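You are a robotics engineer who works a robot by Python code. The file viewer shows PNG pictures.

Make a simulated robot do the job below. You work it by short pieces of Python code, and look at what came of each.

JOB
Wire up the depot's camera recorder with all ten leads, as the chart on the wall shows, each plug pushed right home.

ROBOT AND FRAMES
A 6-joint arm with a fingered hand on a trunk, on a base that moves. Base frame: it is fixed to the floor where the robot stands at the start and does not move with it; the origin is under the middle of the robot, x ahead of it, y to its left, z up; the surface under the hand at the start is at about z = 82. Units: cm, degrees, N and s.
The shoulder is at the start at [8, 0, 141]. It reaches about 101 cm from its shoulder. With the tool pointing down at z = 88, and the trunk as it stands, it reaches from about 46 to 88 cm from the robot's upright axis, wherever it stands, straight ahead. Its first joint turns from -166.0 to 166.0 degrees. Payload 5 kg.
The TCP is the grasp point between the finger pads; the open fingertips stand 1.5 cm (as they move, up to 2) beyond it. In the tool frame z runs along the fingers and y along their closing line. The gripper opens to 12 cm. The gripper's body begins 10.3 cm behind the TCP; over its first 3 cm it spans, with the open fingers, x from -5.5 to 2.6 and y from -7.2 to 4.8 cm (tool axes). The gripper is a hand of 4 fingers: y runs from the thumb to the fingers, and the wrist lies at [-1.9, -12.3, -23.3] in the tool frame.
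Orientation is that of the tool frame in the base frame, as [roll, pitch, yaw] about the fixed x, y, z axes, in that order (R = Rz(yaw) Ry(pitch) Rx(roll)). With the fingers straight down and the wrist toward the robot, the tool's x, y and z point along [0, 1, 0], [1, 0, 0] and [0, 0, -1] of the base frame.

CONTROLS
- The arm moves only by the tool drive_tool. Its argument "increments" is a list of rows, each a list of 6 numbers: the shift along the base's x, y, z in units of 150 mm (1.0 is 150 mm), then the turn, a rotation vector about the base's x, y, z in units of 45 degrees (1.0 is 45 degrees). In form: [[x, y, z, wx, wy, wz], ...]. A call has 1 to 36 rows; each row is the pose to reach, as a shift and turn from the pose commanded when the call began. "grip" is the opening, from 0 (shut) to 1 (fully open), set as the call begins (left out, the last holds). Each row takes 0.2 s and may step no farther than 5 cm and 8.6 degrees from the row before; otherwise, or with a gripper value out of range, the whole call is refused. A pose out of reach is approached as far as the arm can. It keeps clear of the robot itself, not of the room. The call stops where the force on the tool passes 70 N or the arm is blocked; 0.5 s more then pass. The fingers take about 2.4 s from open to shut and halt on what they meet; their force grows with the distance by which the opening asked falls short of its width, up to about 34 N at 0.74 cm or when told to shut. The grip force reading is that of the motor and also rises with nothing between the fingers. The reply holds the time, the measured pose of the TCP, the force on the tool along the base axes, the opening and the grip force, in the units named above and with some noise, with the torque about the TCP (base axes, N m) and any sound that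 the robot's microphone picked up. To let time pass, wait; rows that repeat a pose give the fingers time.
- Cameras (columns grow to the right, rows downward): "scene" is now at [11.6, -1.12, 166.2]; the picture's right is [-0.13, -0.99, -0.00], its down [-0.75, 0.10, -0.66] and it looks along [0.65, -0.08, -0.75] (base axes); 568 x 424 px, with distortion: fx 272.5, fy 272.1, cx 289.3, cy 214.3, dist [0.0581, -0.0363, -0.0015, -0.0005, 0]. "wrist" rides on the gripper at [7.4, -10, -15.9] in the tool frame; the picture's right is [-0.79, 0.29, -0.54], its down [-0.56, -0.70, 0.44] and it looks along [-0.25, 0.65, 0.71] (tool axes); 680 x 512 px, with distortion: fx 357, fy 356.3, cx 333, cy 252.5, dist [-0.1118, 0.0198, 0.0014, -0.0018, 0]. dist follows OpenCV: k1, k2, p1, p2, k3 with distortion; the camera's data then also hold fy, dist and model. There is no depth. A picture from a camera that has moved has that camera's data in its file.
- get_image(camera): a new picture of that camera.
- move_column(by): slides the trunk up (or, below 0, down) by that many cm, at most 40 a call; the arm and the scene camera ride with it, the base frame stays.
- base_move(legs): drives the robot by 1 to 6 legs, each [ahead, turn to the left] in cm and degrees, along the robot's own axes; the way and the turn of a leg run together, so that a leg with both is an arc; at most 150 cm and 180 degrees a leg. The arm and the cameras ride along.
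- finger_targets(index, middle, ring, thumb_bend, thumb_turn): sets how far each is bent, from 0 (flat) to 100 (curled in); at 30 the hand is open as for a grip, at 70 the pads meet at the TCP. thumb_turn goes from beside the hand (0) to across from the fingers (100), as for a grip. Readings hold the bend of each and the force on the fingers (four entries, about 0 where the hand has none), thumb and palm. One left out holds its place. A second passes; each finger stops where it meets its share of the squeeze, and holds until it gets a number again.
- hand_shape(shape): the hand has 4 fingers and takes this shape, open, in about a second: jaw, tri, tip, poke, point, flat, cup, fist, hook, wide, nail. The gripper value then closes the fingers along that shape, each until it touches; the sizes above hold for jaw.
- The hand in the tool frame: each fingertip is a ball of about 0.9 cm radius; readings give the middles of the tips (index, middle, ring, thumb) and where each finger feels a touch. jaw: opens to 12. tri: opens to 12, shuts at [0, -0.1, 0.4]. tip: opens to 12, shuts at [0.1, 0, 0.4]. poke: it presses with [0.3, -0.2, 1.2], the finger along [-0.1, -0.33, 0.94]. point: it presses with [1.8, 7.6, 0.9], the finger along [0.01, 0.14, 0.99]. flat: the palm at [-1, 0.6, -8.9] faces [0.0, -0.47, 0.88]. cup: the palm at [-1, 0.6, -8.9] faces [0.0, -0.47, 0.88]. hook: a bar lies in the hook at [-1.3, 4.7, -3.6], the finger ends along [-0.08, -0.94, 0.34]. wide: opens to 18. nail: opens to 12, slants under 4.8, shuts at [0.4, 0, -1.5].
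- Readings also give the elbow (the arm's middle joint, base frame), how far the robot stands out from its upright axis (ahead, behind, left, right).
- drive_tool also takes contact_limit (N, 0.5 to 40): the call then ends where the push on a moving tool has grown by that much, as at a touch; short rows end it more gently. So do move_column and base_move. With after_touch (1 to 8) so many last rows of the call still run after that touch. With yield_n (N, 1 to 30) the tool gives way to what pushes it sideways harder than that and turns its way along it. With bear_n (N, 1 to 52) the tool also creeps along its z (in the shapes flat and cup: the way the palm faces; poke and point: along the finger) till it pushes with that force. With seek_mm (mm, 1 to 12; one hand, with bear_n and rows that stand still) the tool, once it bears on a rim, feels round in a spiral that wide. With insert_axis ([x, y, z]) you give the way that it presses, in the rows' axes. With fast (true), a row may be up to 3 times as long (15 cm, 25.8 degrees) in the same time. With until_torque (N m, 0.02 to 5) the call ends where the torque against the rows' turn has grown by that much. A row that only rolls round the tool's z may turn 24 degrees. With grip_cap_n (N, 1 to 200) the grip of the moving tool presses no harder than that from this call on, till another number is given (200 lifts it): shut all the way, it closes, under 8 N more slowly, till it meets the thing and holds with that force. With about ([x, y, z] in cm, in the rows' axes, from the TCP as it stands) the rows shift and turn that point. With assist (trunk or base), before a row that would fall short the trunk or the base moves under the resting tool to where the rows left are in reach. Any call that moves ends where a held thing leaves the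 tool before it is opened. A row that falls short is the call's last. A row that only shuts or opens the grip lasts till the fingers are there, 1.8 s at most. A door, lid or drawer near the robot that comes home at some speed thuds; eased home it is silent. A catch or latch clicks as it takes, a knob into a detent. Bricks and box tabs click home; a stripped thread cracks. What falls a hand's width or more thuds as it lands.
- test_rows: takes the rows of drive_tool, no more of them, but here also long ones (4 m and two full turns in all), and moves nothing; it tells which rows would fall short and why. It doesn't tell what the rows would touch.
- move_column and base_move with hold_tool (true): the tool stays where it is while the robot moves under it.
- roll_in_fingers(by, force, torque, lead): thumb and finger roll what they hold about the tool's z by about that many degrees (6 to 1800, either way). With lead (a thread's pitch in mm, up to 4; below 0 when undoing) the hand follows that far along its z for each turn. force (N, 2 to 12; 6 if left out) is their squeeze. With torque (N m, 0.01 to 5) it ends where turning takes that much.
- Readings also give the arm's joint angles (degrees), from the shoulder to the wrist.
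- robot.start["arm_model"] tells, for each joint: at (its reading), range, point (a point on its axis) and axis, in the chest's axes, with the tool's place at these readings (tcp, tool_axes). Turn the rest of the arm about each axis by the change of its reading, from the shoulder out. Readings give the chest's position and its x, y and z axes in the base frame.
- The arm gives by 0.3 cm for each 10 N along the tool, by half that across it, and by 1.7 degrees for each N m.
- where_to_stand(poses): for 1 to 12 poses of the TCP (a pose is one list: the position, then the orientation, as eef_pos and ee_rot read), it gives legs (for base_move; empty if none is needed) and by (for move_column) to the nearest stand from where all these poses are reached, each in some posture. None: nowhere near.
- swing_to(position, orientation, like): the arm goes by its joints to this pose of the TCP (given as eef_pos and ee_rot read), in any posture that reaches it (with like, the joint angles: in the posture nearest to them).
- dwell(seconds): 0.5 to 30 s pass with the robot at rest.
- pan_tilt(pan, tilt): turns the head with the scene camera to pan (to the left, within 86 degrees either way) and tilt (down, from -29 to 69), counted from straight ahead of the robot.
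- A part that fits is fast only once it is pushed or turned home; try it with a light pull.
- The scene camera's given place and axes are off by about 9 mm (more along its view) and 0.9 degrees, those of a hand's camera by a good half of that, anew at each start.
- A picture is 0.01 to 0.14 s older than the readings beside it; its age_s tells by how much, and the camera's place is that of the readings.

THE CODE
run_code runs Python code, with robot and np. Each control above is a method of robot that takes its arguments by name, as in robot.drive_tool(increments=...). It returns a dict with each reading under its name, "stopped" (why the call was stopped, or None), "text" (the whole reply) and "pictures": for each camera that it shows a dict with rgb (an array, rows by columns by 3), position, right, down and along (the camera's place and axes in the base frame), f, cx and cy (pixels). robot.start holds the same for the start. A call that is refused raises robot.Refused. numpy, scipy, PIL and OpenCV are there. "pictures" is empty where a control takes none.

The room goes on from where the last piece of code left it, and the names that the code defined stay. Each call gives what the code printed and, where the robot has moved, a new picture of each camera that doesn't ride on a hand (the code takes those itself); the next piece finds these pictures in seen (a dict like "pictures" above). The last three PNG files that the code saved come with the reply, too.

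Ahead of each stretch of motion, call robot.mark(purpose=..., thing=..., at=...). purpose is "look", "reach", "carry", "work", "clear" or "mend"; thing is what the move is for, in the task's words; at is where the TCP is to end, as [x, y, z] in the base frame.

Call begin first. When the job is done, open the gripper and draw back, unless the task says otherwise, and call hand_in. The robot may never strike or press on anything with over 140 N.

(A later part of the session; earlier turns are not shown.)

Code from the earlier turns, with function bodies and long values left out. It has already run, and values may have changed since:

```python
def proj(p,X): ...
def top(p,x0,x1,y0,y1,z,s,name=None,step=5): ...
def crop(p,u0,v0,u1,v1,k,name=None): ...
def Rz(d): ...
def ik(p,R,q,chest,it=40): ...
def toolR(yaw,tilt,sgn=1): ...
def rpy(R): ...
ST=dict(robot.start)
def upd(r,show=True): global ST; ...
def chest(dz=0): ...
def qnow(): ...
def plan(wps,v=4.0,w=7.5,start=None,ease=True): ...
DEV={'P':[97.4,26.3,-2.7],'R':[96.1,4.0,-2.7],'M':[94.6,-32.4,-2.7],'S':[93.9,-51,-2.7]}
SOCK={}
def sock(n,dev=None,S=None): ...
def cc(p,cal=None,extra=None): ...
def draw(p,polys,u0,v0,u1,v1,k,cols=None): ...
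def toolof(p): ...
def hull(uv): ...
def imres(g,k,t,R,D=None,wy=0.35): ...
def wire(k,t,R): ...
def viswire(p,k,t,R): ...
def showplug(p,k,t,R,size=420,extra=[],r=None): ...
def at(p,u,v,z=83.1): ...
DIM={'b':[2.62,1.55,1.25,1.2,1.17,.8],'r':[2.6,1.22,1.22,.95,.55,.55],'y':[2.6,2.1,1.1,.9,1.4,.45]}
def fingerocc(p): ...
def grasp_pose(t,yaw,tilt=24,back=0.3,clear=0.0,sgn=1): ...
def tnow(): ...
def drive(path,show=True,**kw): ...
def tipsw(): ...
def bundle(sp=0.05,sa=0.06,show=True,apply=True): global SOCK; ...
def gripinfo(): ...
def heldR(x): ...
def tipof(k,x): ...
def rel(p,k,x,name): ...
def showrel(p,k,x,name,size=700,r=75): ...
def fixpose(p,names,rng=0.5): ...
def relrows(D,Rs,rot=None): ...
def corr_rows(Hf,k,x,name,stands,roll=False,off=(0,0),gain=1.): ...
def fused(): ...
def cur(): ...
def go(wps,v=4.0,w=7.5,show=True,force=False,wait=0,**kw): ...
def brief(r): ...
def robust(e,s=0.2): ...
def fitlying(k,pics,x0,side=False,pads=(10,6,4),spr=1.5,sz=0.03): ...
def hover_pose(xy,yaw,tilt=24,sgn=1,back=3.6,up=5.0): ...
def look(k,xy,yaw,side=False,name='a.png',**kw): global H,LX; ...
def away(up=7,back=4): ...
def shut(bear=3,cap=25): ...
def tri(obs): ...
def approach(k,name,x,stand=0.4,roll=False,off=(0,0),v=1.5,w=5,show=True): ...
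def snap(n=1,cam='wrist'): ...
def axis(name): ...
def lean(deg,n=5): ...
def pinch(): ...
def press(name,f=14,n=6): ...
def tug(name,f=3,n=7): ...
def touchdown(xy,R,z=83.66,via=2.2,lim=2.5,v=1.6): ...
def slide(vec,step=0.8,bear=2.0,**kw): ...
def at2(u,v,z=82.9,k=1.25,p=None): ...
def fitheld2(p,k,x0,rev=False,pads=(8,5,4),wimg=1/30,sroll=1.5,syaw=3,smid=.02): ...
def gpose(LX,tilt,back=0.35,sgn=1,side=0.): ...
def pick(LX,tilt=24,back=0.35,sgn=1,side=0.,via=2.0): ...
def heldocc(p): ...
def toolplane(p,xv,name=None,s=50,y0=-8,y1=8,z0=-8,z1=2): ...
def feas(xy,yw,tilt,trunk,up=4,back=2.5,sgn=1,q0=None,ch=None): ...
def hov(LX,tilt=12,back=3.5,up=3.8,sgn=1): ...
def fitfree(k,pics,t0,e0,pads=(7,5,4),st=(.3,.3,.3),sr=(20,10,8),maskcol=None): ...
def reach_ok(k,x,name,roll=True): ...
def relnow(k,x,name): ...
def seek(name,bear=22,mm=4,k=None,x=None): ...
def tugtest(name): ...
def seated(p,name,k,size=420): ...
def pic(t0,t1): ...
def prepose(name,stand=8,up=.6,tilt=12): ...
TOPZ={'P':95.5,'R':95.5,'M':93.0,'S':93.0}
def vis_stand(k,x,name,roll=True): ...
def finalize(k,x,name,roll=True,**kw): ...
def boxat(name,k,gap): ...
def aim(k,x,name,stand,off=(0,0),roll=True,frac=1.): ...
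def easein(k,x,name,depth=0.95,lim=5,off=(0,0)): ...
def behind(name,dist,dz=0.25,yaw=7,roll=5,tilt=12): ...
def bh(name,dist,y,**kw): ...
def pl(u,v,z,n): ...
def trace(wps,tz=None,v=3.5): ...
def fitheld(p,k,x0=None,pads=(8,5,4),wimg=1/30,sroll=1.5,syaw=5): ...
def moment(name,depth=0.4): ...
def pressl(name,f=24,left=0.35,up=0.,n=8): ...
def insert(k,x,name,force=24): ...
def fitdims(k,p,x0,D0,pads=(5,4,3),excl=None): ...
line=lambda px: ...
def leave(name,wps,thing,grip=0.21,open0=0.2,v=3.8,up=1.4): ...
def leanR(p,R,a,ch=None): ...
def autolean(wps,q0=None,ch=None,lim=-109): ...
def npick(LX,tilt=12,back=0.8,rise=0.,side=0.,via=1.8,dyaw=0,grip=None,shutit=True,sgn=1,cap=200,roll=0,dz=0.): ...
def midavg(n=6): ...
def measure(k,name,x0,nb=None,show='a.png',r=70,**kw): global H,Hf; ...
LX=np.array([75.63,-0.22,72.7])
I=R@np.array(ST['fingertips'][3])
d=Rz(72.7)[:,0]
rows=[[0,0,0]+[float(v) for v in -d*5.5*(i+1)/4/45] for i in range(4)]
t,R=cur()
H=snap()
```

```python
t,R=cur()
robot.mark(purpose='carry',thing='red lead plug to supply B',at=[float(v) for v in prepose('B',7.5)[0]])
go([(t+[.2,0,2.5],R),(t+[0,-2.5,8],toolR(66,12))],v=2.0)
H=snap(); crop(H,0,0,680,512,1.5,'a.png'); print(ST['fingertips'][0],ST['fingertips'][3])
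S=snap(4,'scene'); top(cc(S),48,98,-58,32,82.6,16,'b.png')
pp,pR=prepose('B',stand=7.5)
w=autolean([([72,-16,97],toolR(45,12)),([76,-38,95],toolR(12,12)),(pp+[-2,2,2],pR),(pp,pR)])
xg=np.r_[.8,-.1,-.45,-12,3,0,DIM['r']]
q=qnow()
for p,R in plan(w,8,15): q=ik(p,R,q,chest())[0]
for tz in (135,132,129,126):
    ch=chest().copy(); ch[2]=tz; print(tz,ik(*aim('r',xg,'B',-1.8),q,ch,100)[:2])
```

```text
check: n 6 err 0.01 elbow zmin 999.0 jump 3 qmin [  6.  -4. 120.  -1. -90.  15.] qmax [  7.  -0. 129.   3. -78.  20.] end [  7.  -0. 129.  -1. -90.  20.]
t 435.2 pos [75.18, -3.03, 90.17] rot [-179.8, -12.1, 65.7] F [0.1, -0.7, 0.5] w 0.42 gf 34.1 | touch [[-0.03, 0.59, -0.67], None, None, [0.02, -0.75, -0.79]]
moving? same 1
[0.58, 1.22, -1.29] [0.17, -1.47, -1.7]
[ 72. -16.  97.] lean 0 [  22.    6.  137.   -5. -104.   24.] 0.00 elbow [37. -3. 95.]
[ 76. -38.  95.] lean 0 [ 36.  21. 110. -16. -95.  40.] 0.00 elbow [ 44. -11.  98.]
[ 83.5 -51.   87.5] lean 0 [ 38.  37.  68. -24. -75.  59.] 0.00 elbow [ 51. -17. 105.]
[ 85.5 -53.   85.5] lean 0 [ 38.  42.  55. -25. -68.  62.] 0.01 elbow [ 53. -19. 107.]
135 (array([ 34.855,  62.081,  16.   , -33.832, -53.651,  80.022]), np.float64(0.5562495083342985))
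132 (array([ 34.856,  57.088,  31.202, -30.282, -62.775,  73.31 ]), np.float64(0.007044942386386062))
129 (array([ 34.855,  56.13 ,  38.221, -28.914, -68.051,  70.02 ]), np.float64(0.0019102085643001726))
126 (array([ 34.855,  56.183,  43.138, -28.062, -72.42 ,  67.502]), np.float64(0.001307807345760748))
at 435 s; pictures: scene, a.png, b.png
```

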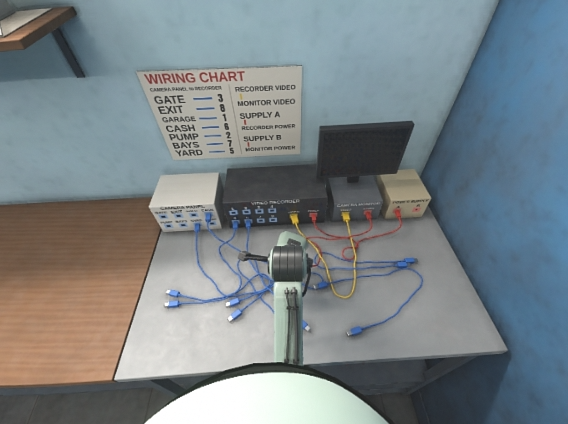

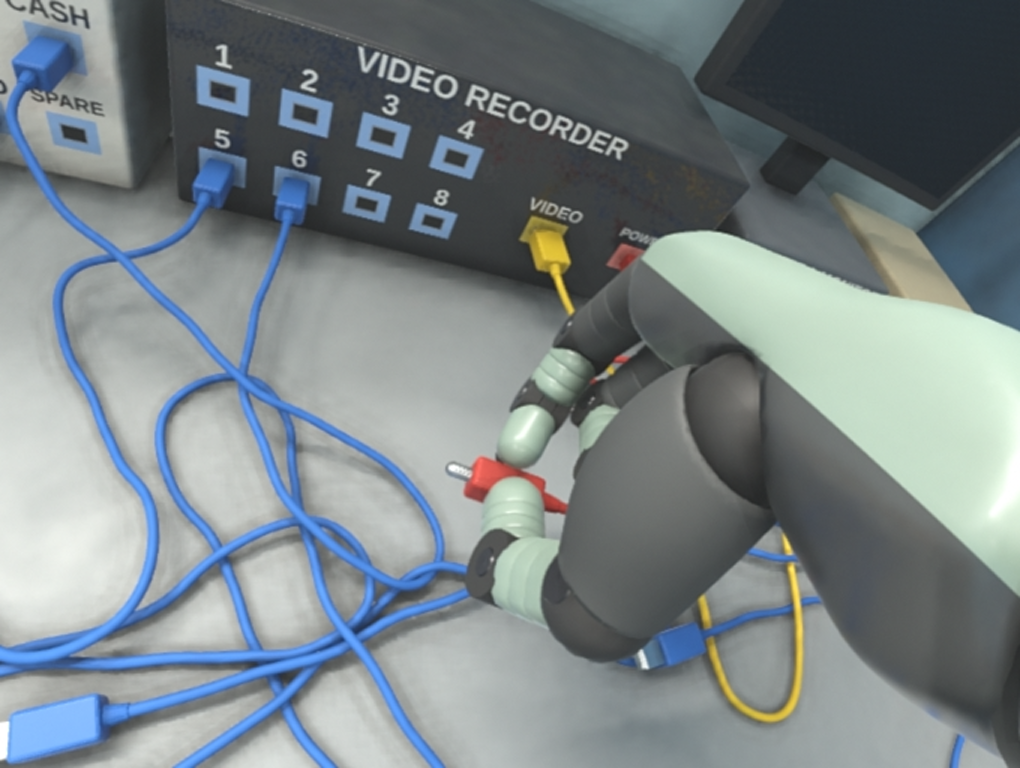

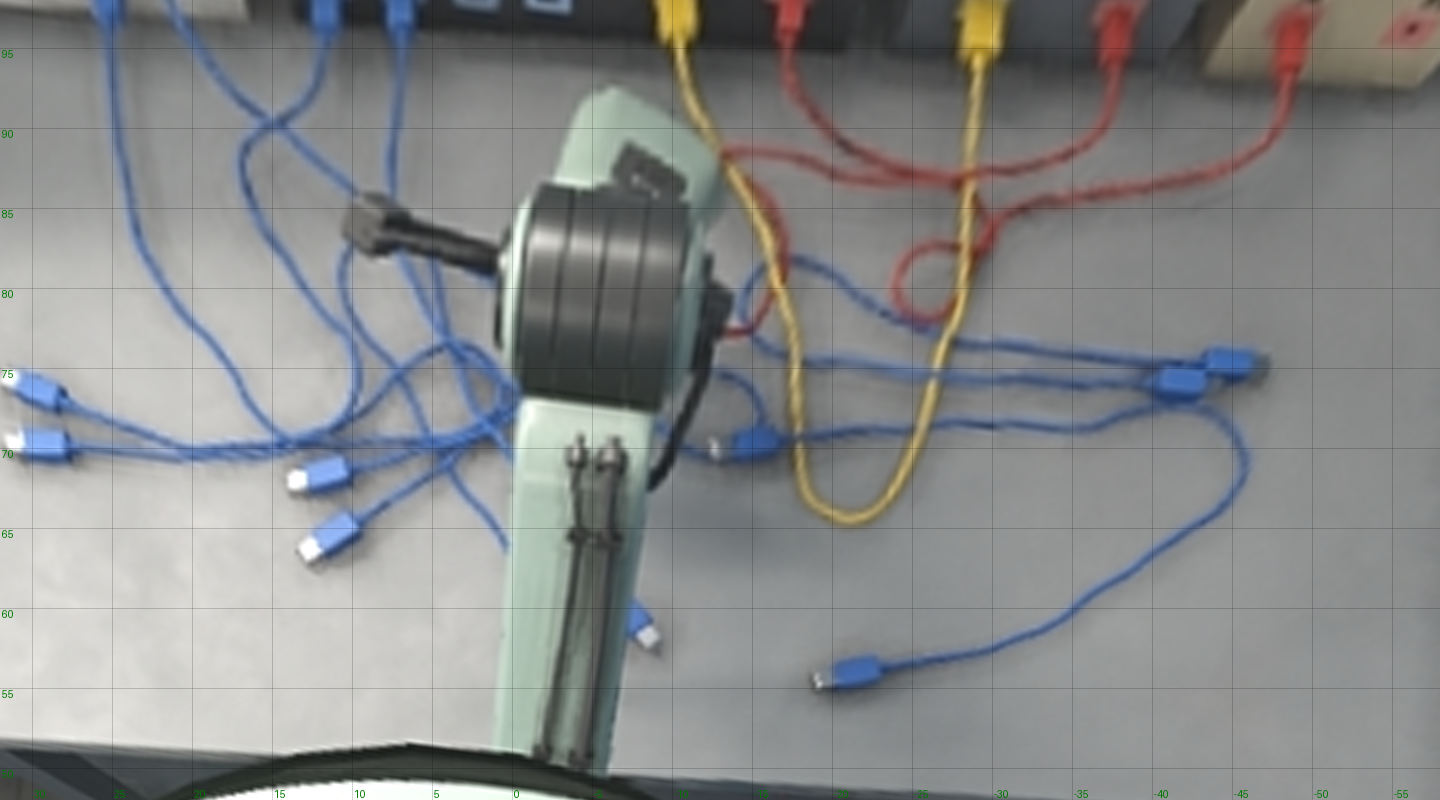

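```python
pp,pR=prepose('B',stand=7.5,up=1.0)
w=autolean([([73,-17,97],toolR(45,12)),([78,-39,96],toolR(12,12)),(pp+[0,0,6],pR)])
go(w,v=3.0)
upd(robot.move_column(by=-6))
x=measure('r','B',[0.75,-.1,-.4,-12,2,0],nb=['B'],syaw=6,sroll=4)
print(ST['fingertips'][0],ST['fingertips'][3],chest())
```

```text
[ 73. -17.  97.] lean 0 [  23.    7.  135.   -4. -104.   24.] 0.00 elbow [37. -4. 95.]
[ 78. -39.  96.] lean 0 [ 35.  24. 106. -17. -95.  40.] 0.00 elbow [ 46. -12.  99.]
[ 85.5 -53.   91.9] lean 0 [ 38.  43.  64. -24. -77.  58.] 0.00 elbow [ 53. -19. 108.]
check: n 20 err 0.00 elbow zmin 95.2 jump 9 qmin [   8.   -0.   64.  -24. -104.   21.] qmax [ 38.  43. 136.  -1. -77.  58.] end [ 38.  43.  64. -24. -77.  58.]
t 439.7 pos [85.77, -53.19, 91.87] rot [179.9, -11.8, -2.9] F [-0.4, 0.7, 0.3] w 0.41 gf 34.2 | touch [[0.02, 0.63, -0.57], None, None, [0.09, -0.72, -0.79]]
t 441.0 pos [85.71, -53.12, 85.91] rot [179.6, -11.9, -2.8] F [-0.5, 0.1, 0.0] w 0.41 gf 34.1 | touch [[-0.03, 0.55, -0.6], None, None, [-0.12, -0.68, -0.82]]
moving? same 2
fix ['B'] [-0.027  0.064 -0.043 -0.001  0.008  0.012] cam-eef [ 0.121 -0.158 -0.011]
mid [-0.01 -0.06 -0.7 ] held [  0.078  -0.041  -0.121 -16.601   0.831  -2.479] dims [2.6  1.2  1.21 0.95] rms 5.0 | tip rel [-4.961 -0.047 -0.659] ang [-2.825  4.705  1.24 ]
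[0.58, 1.22, -1.29] [0.17, -1.47, -1.7] [ 20.96   -0.07  128.91   -0.218]
at 441 s; pictures: scene, a.png
```

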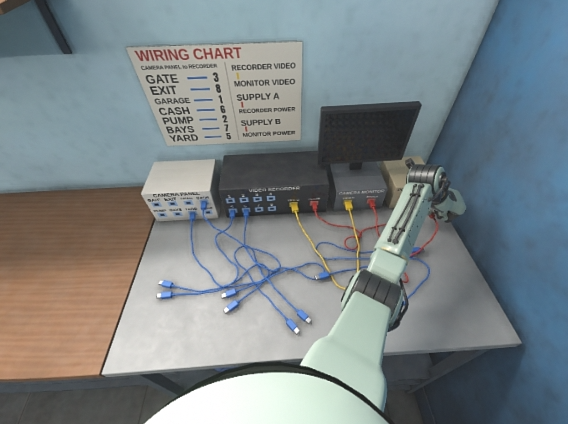

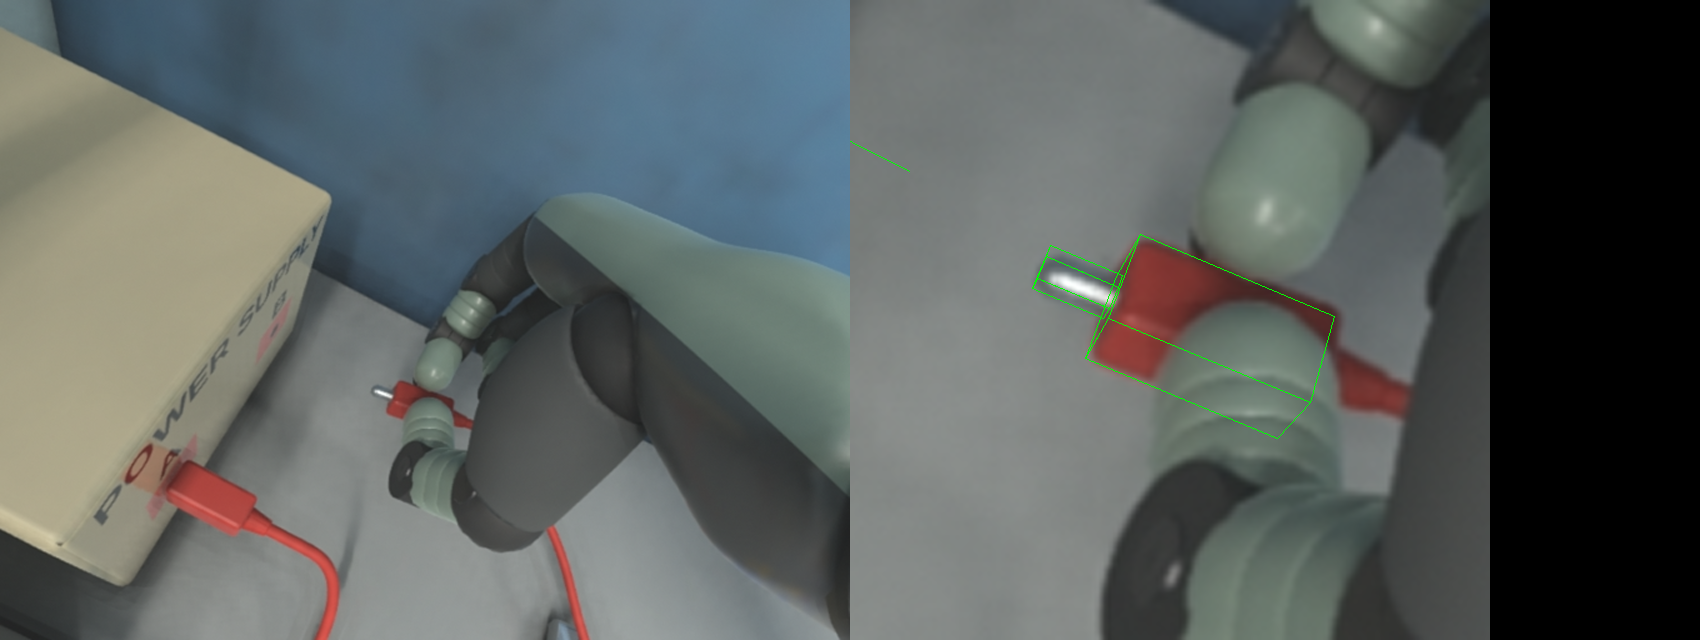

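```python
assert reach_ok('r',x,'B')
robot.mark(purpose='work',thing='red lead plug into supply B',at=[float(v) for v in aim('r',x,'B',-.9)[0]])
d=easein('r',x,'B',depth=0.9,lim=4,off=(-.1,-.08))
hd=ST.get('heard')
H=snap(); crop(H,220,230,440,430,4,'a.png')
if not hd:
    r=seek('B',16,4,'r',x) if d[0]<.45 else pressl('B',15,.15)
    hd=r.get('heard')
print(relnow('r',x,'B'),hd,moment('B'),ST['fingertips'][0],ST['fingertips'][3])
H=snap(); crop(H,220,230,440,430,4,'b.png')
```

```text
deep reach [ 36.  55.  42. -23. -66.  67.] 0.00
t 444.9 pos [91.01, -53.56, 86.12] rot [-177.3, -16.5, -5.1] F [0.1, -2.5, -0.8] w 0.4 gf 34.5 | touch [[-0.01, 0.57, -0.51], None, None, [-0.28, -0.61, -0.7]] | STOP stopped in row 14: the force on the tool changed by as much as was asked; the commanded po
now [ 0.326 -0.248 -0.174] [0.02, 0.01, -0.08]
moving? same 2
t 462.0 pos [91.43, -53.83, 86.69] rot [-178.3, -17.2, -1.9] F [-12.0, -0.2, 1.2] w 0.02 gf 32.9 | mean force [-5.91, 1.13, -0.14] | touch [[-0.11, 0.35, -0.58], None, None, [-0.41, -0.89, -0.63]] | the tool went since the first touch [0.48, -0.18, 0.51]
[ 0.771 -0.352  0.417] None (array([-11.967,  -0.916,   1.2  ]), array([-0.039, -0.08 , -0.102])) [0.5, 1.04, -1.28] [0.03, -1.5, -1.52]
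at 462 s; pictures: scene, a.png, b.png
```

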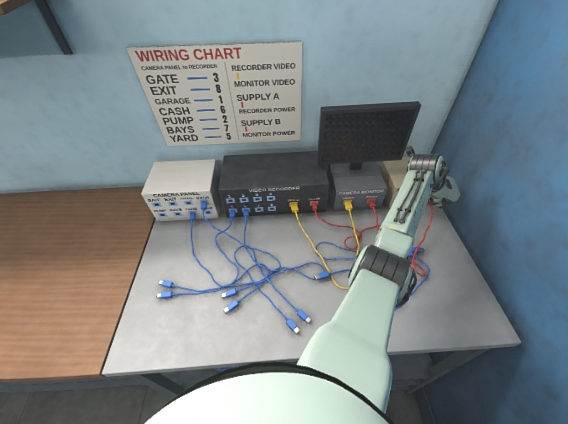

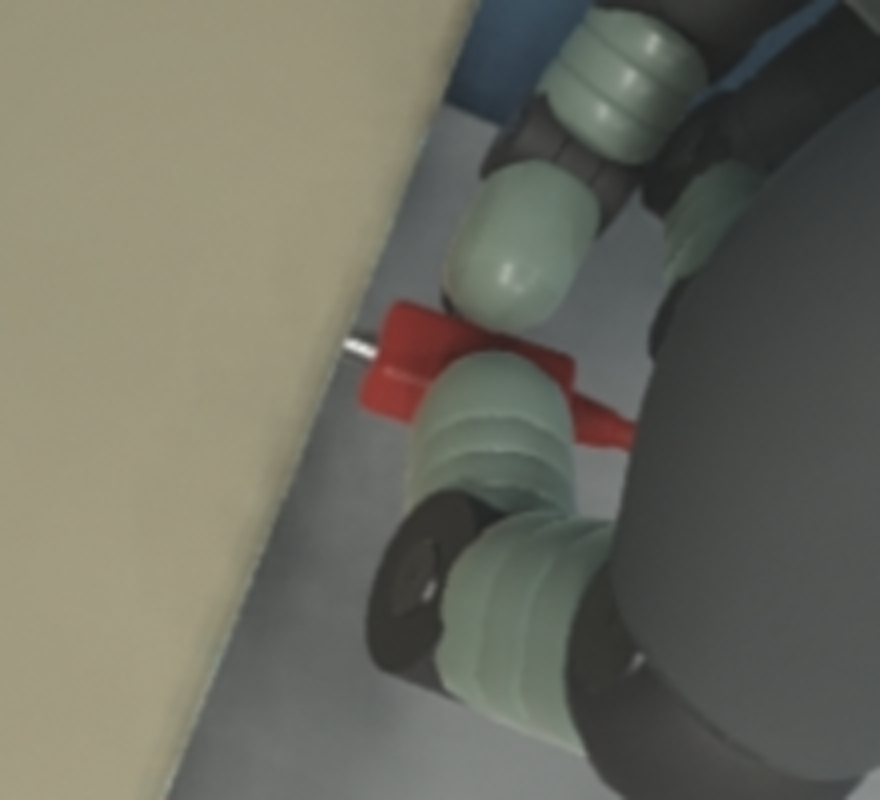

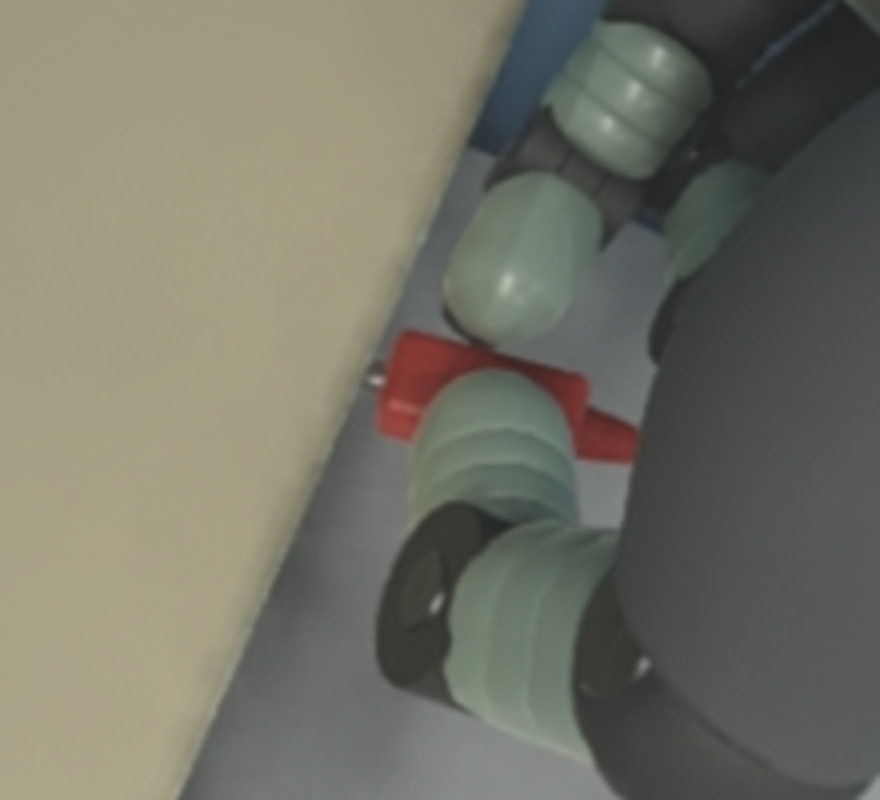

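```python
Hf=fixpose(H,[]); c,Rs=sock('B'); print(ST['text'])
tt,Rt=toolof(Hf)
for e0 in ([-15,3,8],[-25,3,10],[0,3,8]):
    t0=tt+Rt@np.array([-.2,-.3,0.1])
    xx,(t_,R_),cst=fitfree('r',[Hf],t0,e0,st=(.5,.3,.3),sr=(15,10,10))
    print('tip',Rs.T@(t_+R_[:,0]*2.25-c),'front',Rs.T@(t_+R_[:,0]*1.3-c),'centre tool',Rt.T@(t_-tt),rpy(Rs.T@R_),cst)
showplug(Hf,'r',t_,R_,800).save('a.png')
```

```text
fix [] [0. 0. 0. 0. 0. 0.] cam-eef [ 0.042 -0.017  0.069]
time_s: 462.0
eef_pos: [91.43, -53.83, 86.69]
ee_rot: [-178.3, -17.2, -1.9]
wrist_force: [-12.0, -0.2, 1.2]
mean force: [-5.91, 1.13, -0.14]
ft_torque: [-0.04, -0.07, -0.06]
width: 0.02
grip_force: 32.9
shape: nail
bend: [74.0, 100.0, 100.0, 48.0, 100.0]
finger forces: [31.3, 0.0, 0.1, 0.0, 33.3, 0.0]
fingertips: [[0.5, 1.04, -1.28], [-1.13, -0.3, -6.87], [-3.34, -0.53, -7.83], [0.03, -1.5, -1.52]]
touch: [[-0.11, 0.35, -0.58], -, -, [-0.41, -0.89, -0.63]]
joint angles: [37.5, 51.5, 0.0, 48.4, -21.0, -67.0, 62.4]
elbow: [56.23, -20.83, 106.66]
joints allow a turn about the tool's z of: [20.0, -90.0]
the tool went since the first touch: [0.48, -0.18, 0.51]
trunk travel left (down, up): [-56.9, 27.1]
robot x, y, heading: [21.03, -0.32, -0.4]
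stands out: [74.3, 29.6, 33.8, 60.0]
chest position: [20.92, -0.01, 128.98]
chest axes: [[1.0, -0.0038, 0.0014], [0.0038, 1.0, 0.0002], [-0.0014, -0.0002, 1.0]]
head pan, tilt: [-7.3, 48.8]
tip [0.478 0.032 0.173] front [-0.46  -0.074  0.279] centre tool [-0.167 -0.293 -0.22 ] [-17.604   6.383   6.423] 4.361873362227674
tip [0.548 0.14  0.386] front [-0.39  -0.013  0.397] centre tool [-0.101 -0.286 -0.189] [-20.994   0.671   9.274] 4.419599588638193
tip [0.475 0.025 0.164] front [-0.463 -0.079  0.269] centre tool [-0.173 -0.29  -0.209] [-16.574   6.299   6.308] 4.3716990606416335
at 462 s; pictures: a.png
```

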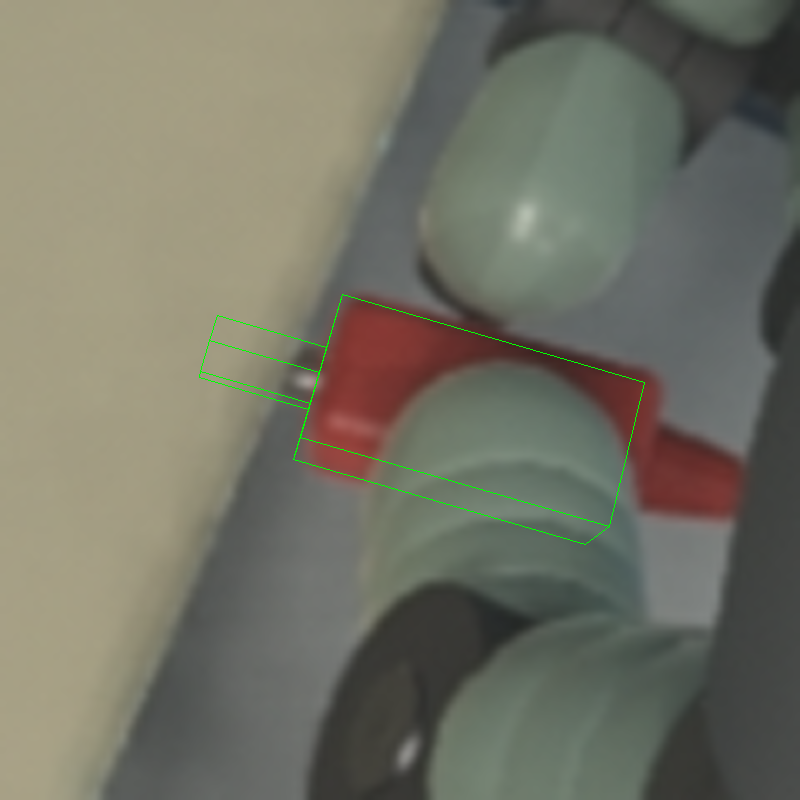

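```python
print(TOPZ,DEV,SOCK['B'],SOCK['A'])
q=cc(Hf); zt=TOPZ[SOCK['B'][0]]
edge=[c+Rs@[0,y,zt-c[2]] for y in (-4,0,4,9)]
polys=[edge]+[[c+Rs@[-d_,y,0] for y in (-1.5,1.5)] for d_ in (.5,1.0,1.5,3,3.5)]+[[c,c+Rs@[-5,0,0]]]
draw(Hf,polys,270,260,420,400,7).save('a.png')
crop(H,0,0,680,512,1.6,'b.png')
```

```text
{'P': 95.5, 'R': 95.5, 'M': 93.0, 'S': 93.0} {'P': [np.float64(97.67619090226084), np.float64(26.770898221436962), np.float64(-3.3504391076126048)], 'R': [np.float64(96.36663169776403), np.float64(4.345917712068518), np.float64(-3.331895425839121)], 'M': [np.float64(94.23842368027796), np.float64(-32.02731965012377), np.float64(-3.361910672299749)], 'S': [np.float64(93.19679514373261), np.float64(-49.9557659188436), np.float64(-3.423523622913493)]} ['S', np.float64(-3.481733976991324), np.float64(86.47069644895888), 'r'] ['S', np.float64(3.481733976991324), np.float64(86.47069644895888), 'r']
at 462 s; pictures: a.png, b.png
```

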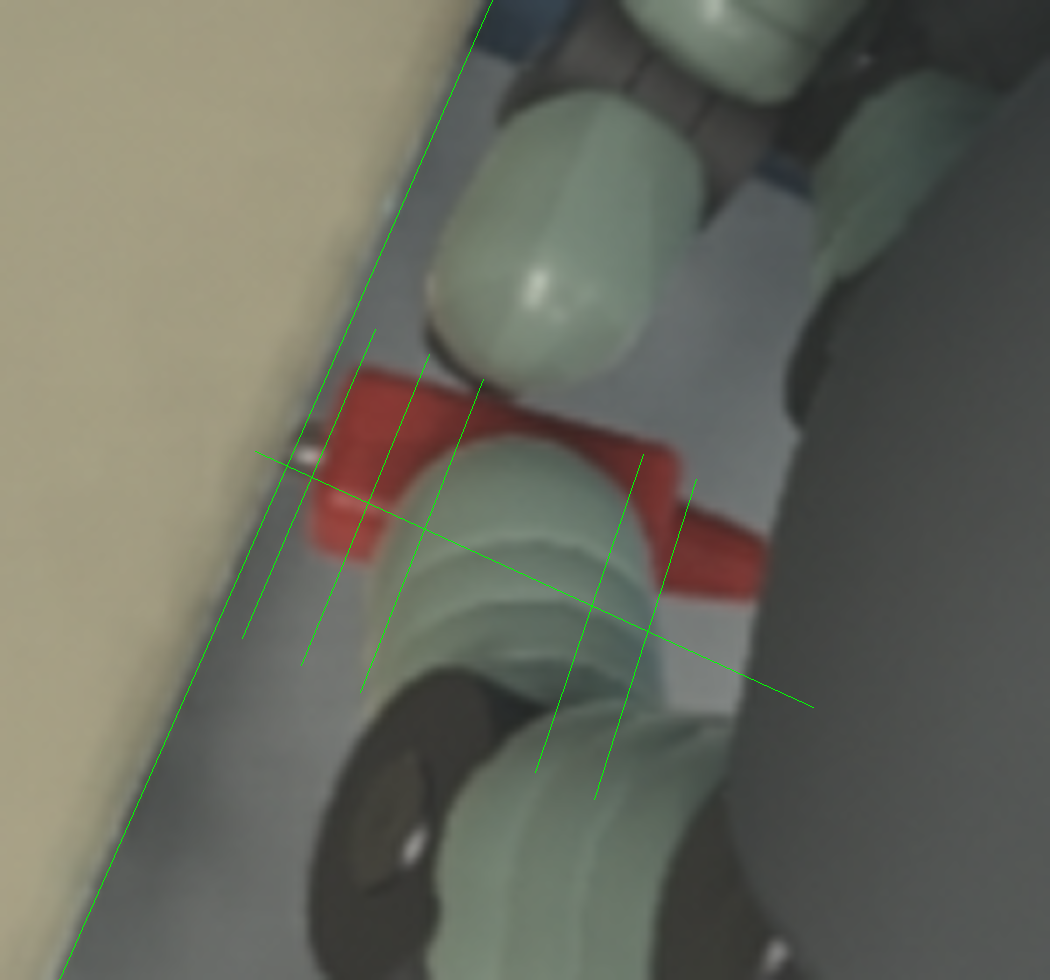

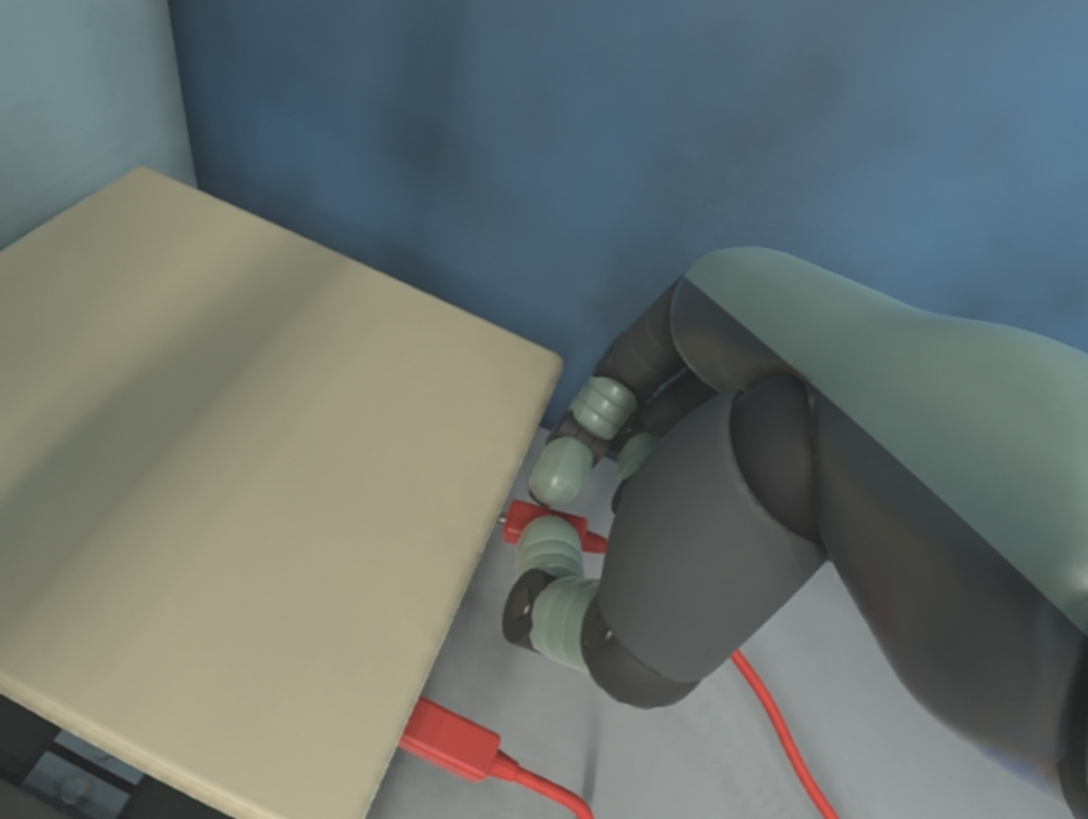

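```python
robot.mark(purpose='work',thing='red lead plug into supply B',at=[91.9,-53.55,86.3])
r=pressl('B',13,.35,-.4,n=9); print(r.get('heard'))
H=snap(); Hf=fixpose(H,[]); draw(Hf,polys,270,260,420,400,7).save('a.png')
```

```text
t 464.0 pos [91.72, -53.66, 86.48] rot [-178.4, -17.4, -2.3] F [-11.7, -3.2, 2.1] w 0.02 gf 33.3 | mean force [-11.55, -2.92, 2.34] | touch [[-0.05, 0.71, -0.54], None, None, [-0.33, -0.52, -0.75]]
F,M (array([-11.488,  -3.893,   2.1  ]), array([-0.062, -0.04 , -0.043])) [0.39, 1.23, -1.18] [0.14, -1.21, -1.91]
None
fix [] [0. 0. 0. 0. 0. 0.] cam-eef [-0.056 -0.052  0.011]
at 464 s; pictures: scene, a.png
```

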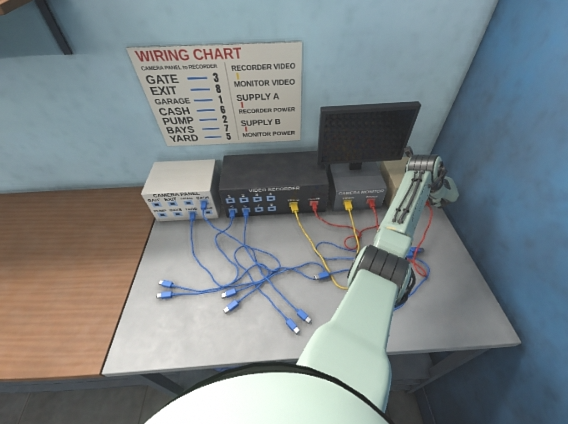

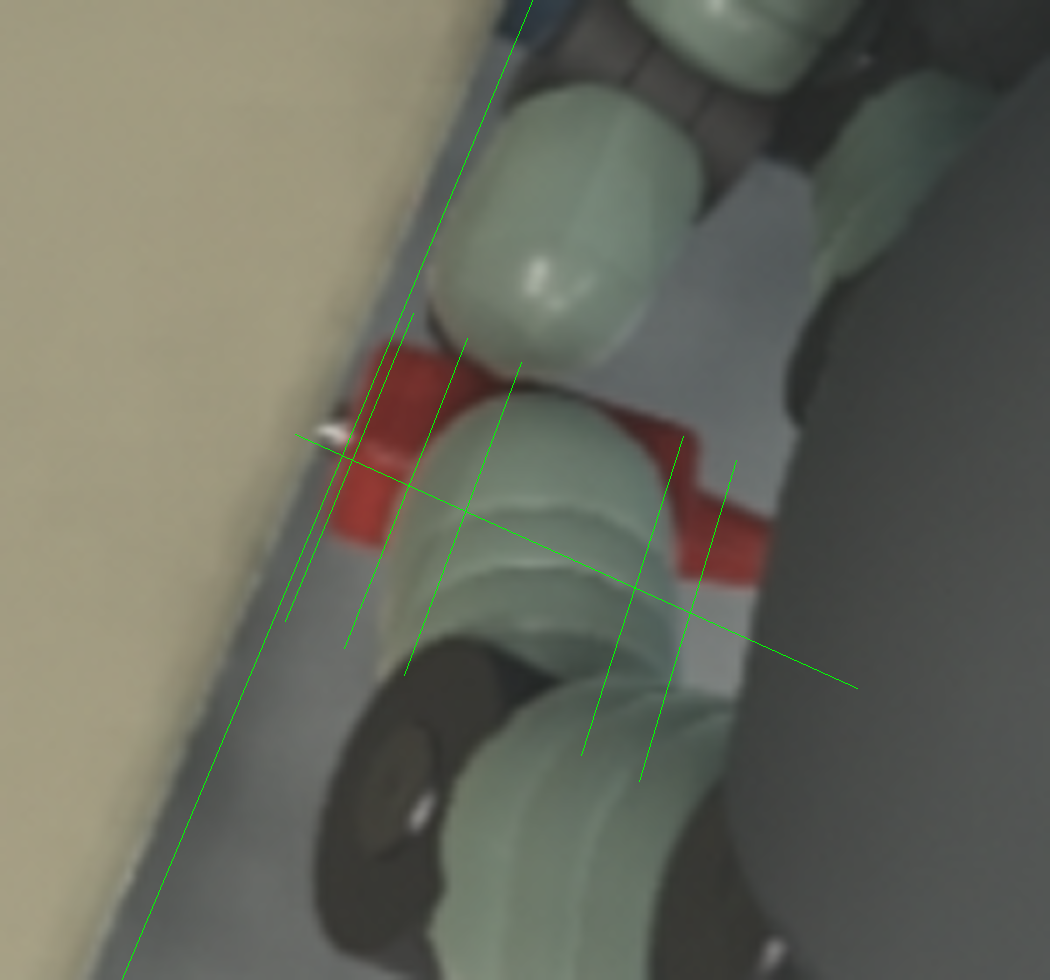

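```python
t,R=cur(); P=c+Rs@[0.2,-.15,-.1]-t
rot=Rs@np.array([0,-5.5,-7.0])
rows=[[float(v) for v in np.r_[Rs@np.array([0,-.15,.1])*min(1,(i+1)/4)/15,rot*min(1,(i+1)/6)/45]] for i in range(9)]
robot.mark(purpose='mend',thing='red lead plug in supply B',at=[92.0,-53.5,86.3])
r=upd(robot.drive_tool(increments=rows,about=[float(v) for v in P],bear_n=11,insert_axis=axis('B')))
print(r.get('heard'),moment('B',.2),ST['fingertips'][0],ST['fingertips'][3])
H=snap(); Hf=fixpose(H,[]); draw(Hf,polys,270,260,420,400,7).save('a.png')
```

```text
t 465.6 pos [92.08, -54.07, 86.52] rot [-178.4, -21.3, -6.7] F [-1.1, -3.9, -0.9] w 0.0 gf 34.3 | STOP stopped in row 6: the held thing left the tool; the commanded pose is now the measured one
None (array([-0.865, -3.959, -0.9  ]), array([ 0.058, -0.027,  0.046])) [0.6, 0.67, -1.25] [0.64, 0.71, -2.86]
moving? same 1
fix [] [0. 0. 0. 0. 0. 0.] cam-eef [ 0.016 -0.001 -0.005]
at 466 s; pictures: scene, a.png
```

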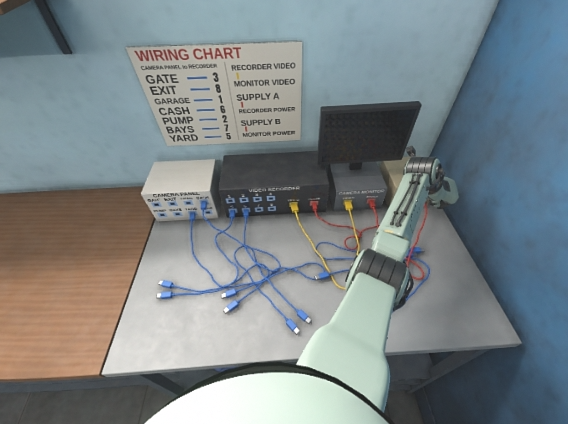

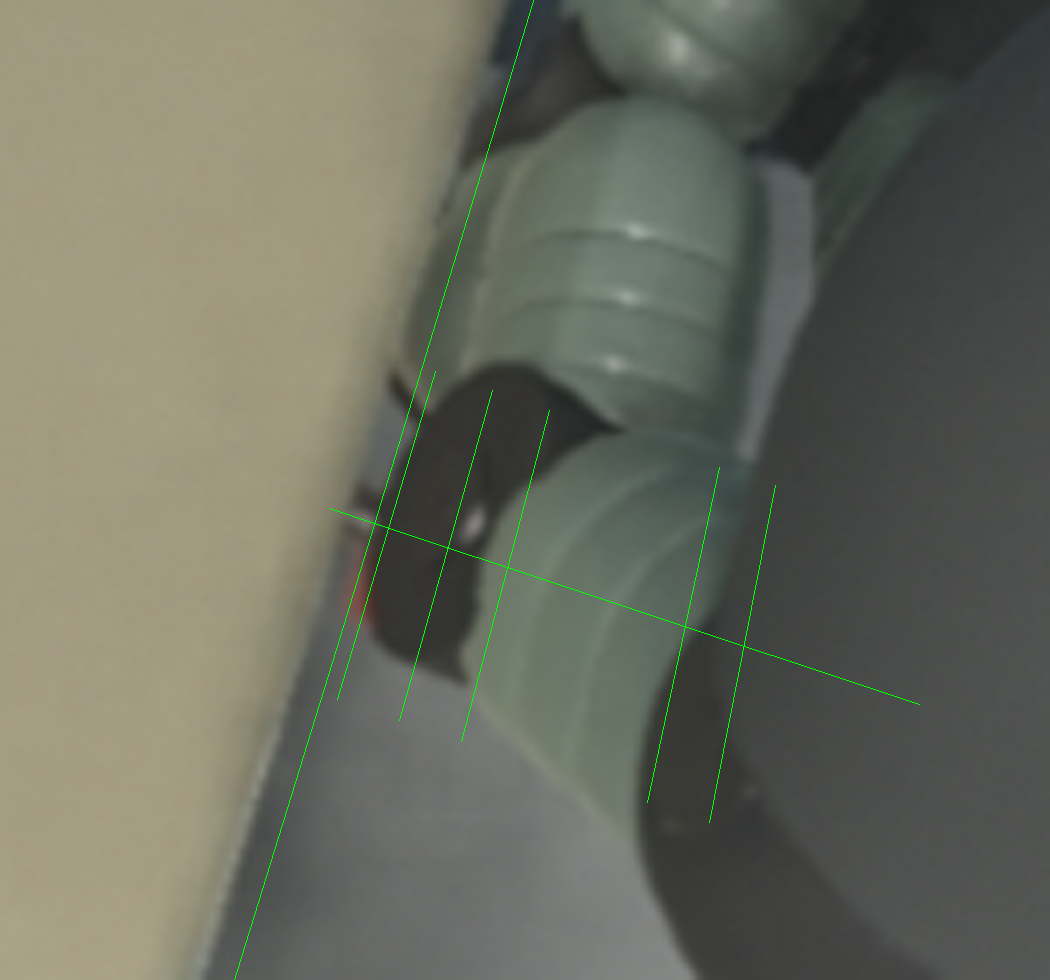

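```python
t,R=cur()
robot.mark(purpose='mend',thing='red lead plug in supply B',at=[float(v) for v in t+[-3.2,0.5,1.6]])
go([(t+Rs@[-.15,-.3,.3],R),(t+Rs@[-.4,-.3,1.2],R)],v=.6)
go([(t+Rs@[-3.2,0.5,1.8],toolR(-4,14))],v=1.2,grip=0.17,wait=0)
H=snap(); Hf=fixpose(H,[]); q=cc(Hf); u,v=proj(q,c).astype(int)
draw(Hf,polys[:4]+polys[-1:],u-40,v-50,u+110,v+90,7).save('a.png'); crop(H,0,0,680,512,1.6,'b.png'); print(ST['fingertips'])
```

```text
check: n 4 err 0.00 elbow zmin 105.8 jump 1 qmin [ 37.  50.  49. -22. -68.  68.] qmax [ 37.  50.  52. -22. -66.  69.] end [ 37.  50.  52. -22. -68.  68.]
t 469.7 pos [91.45, -54.07, 87.46] rot [-178.1, -21.2, -6.8] F [0.5, 0.3, -0.3] w 0.0 gf 33.8
check: n 4 err 0.01 elbow zmin 104.9 jump 2 qmin [ 37.  48.  54. -24. -75.  61.] qmax [ 37.  49.  57. -22. -69.  67.] end [ 37.  48.  57. -24. -75.  61.]
t 471.1 pos [88.88, -53.31, 88.4] rot [179.7, -14.0, -4.0] F [0.3, -0.7, 0.5] w 1.87 gf 0.0
fix [] [0. 0. 0. 0. 0. 0.] cam-eef [ 0.143 -0.06  -0.051]
[[0.36, 1.99, -1.46], [-1.11, -0.43, -5.63], [-3.27, -0.87, -6.58], [0.33, -2.01, -1.57]]
at 471 s; pictures: scene, a.png, b.png
```

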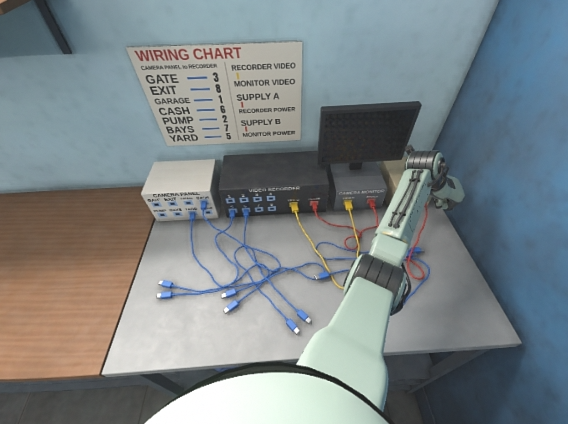

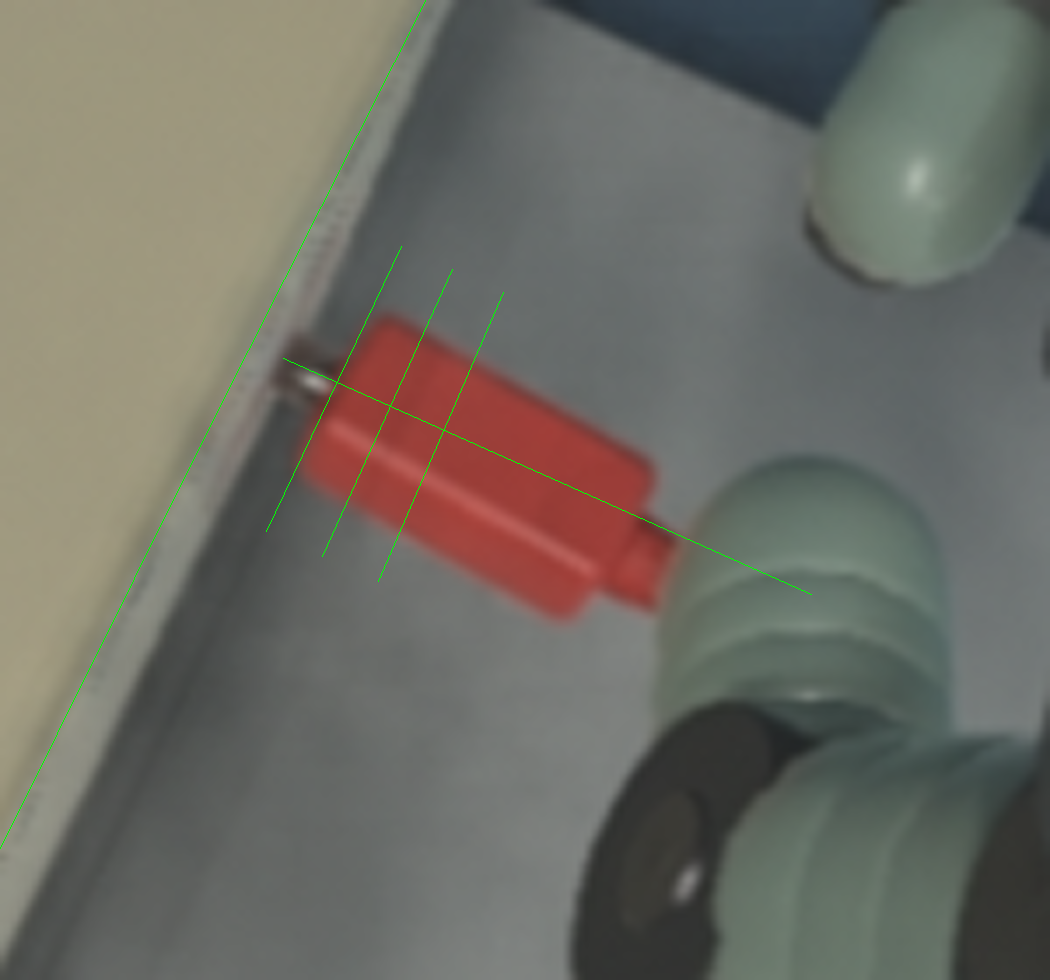

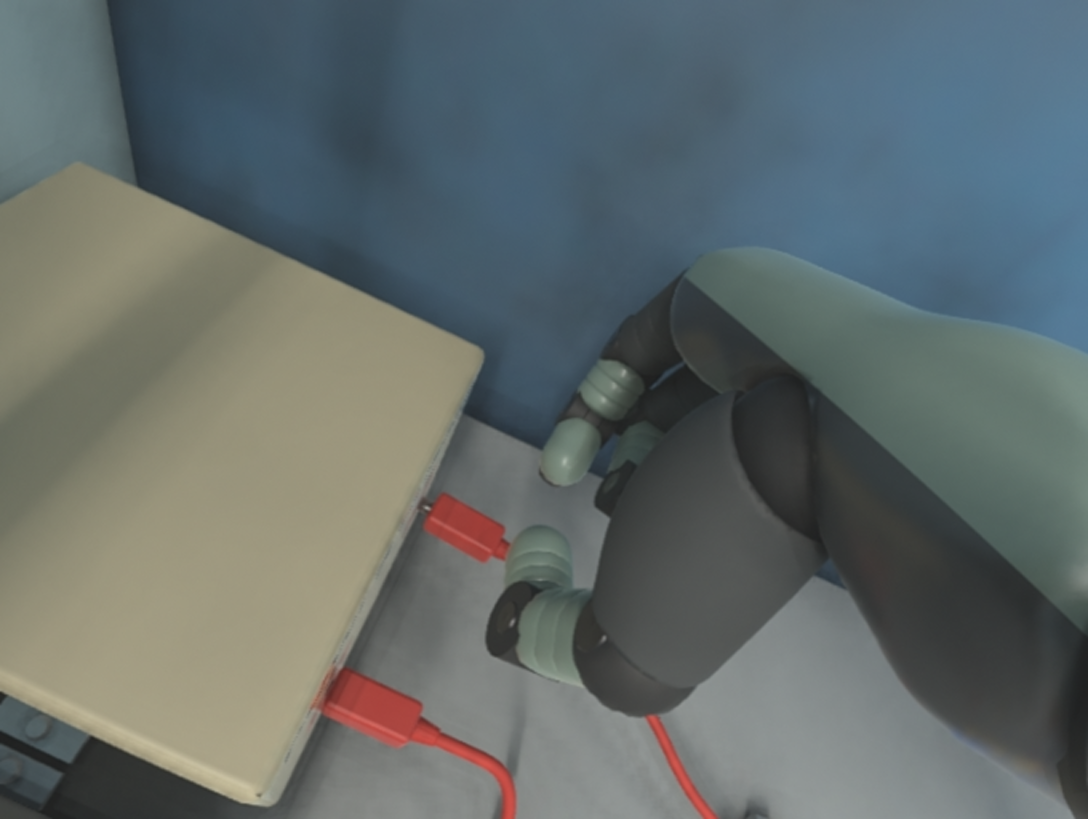

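```python
xx,(t_,R_),cst=fitfree('r',[Hf],c+Rs@[-1.85,0,-.15],[-2,-3,-6],st=(.3,.12,.12),sr=(10,4,4))
print('centre',Rs.T@(t_-c),'front',Rs.T@(t_+R_[:,0]*1.3-c),'rear',Rs.T@(t_-R_[:,0]*1.3-c),rpy(Rs.T@R_),cst)
G=Rs.T@(t_-R_[:,0]*.65-c)
p1,R1=bh('B',-G[0],G[1],dz=G[2]+.1,yaw=-1,roll=0)
robot.mark(purpose='mend',thing='red lead plug in supply B',at=[float(v) for v in p1])
go([(p1+[-.2,0,1.6],R1),(p1,R1)],v=1.0,contact_limit=2.5)
print(cur()[0]-p1)
H=snap(); Hf=fixpose(H,[]); draw(Hf,polys[:1]+polys[-1:],270,260,420,400,6).save('a.png')
```

```text
centre [-1.877  0.146 -0.134] front [-0.586  0.076 -0.003] rear [-3.169  0.215 -0.265] [-9.59  -5.792 -3.069] 3.084177206562248
check: n 6 err 0.00 elbow zmin 105.2 jump 3 qmin [ 36.  49.  46. -27. -74.  62.] qmax [ 37.  52.  56. -25. -69.  66.] end [ 36.  52.  46. -27. -69.  66.]
t 473.2 pos [90.42, -53.32, 84.85] rot [180.0, -12.2, -4.1] F [0.6, 0.8, -0.3] w 1.87 gf 0.0
[ 0.059 -0.157  0.073]
moving? same 1
fix [] [0. 0. 0. 0. 0. 0.] cam-eef [ 0.056  0.038 -0.018]
at 473 s; pictures: scene, a.png
```

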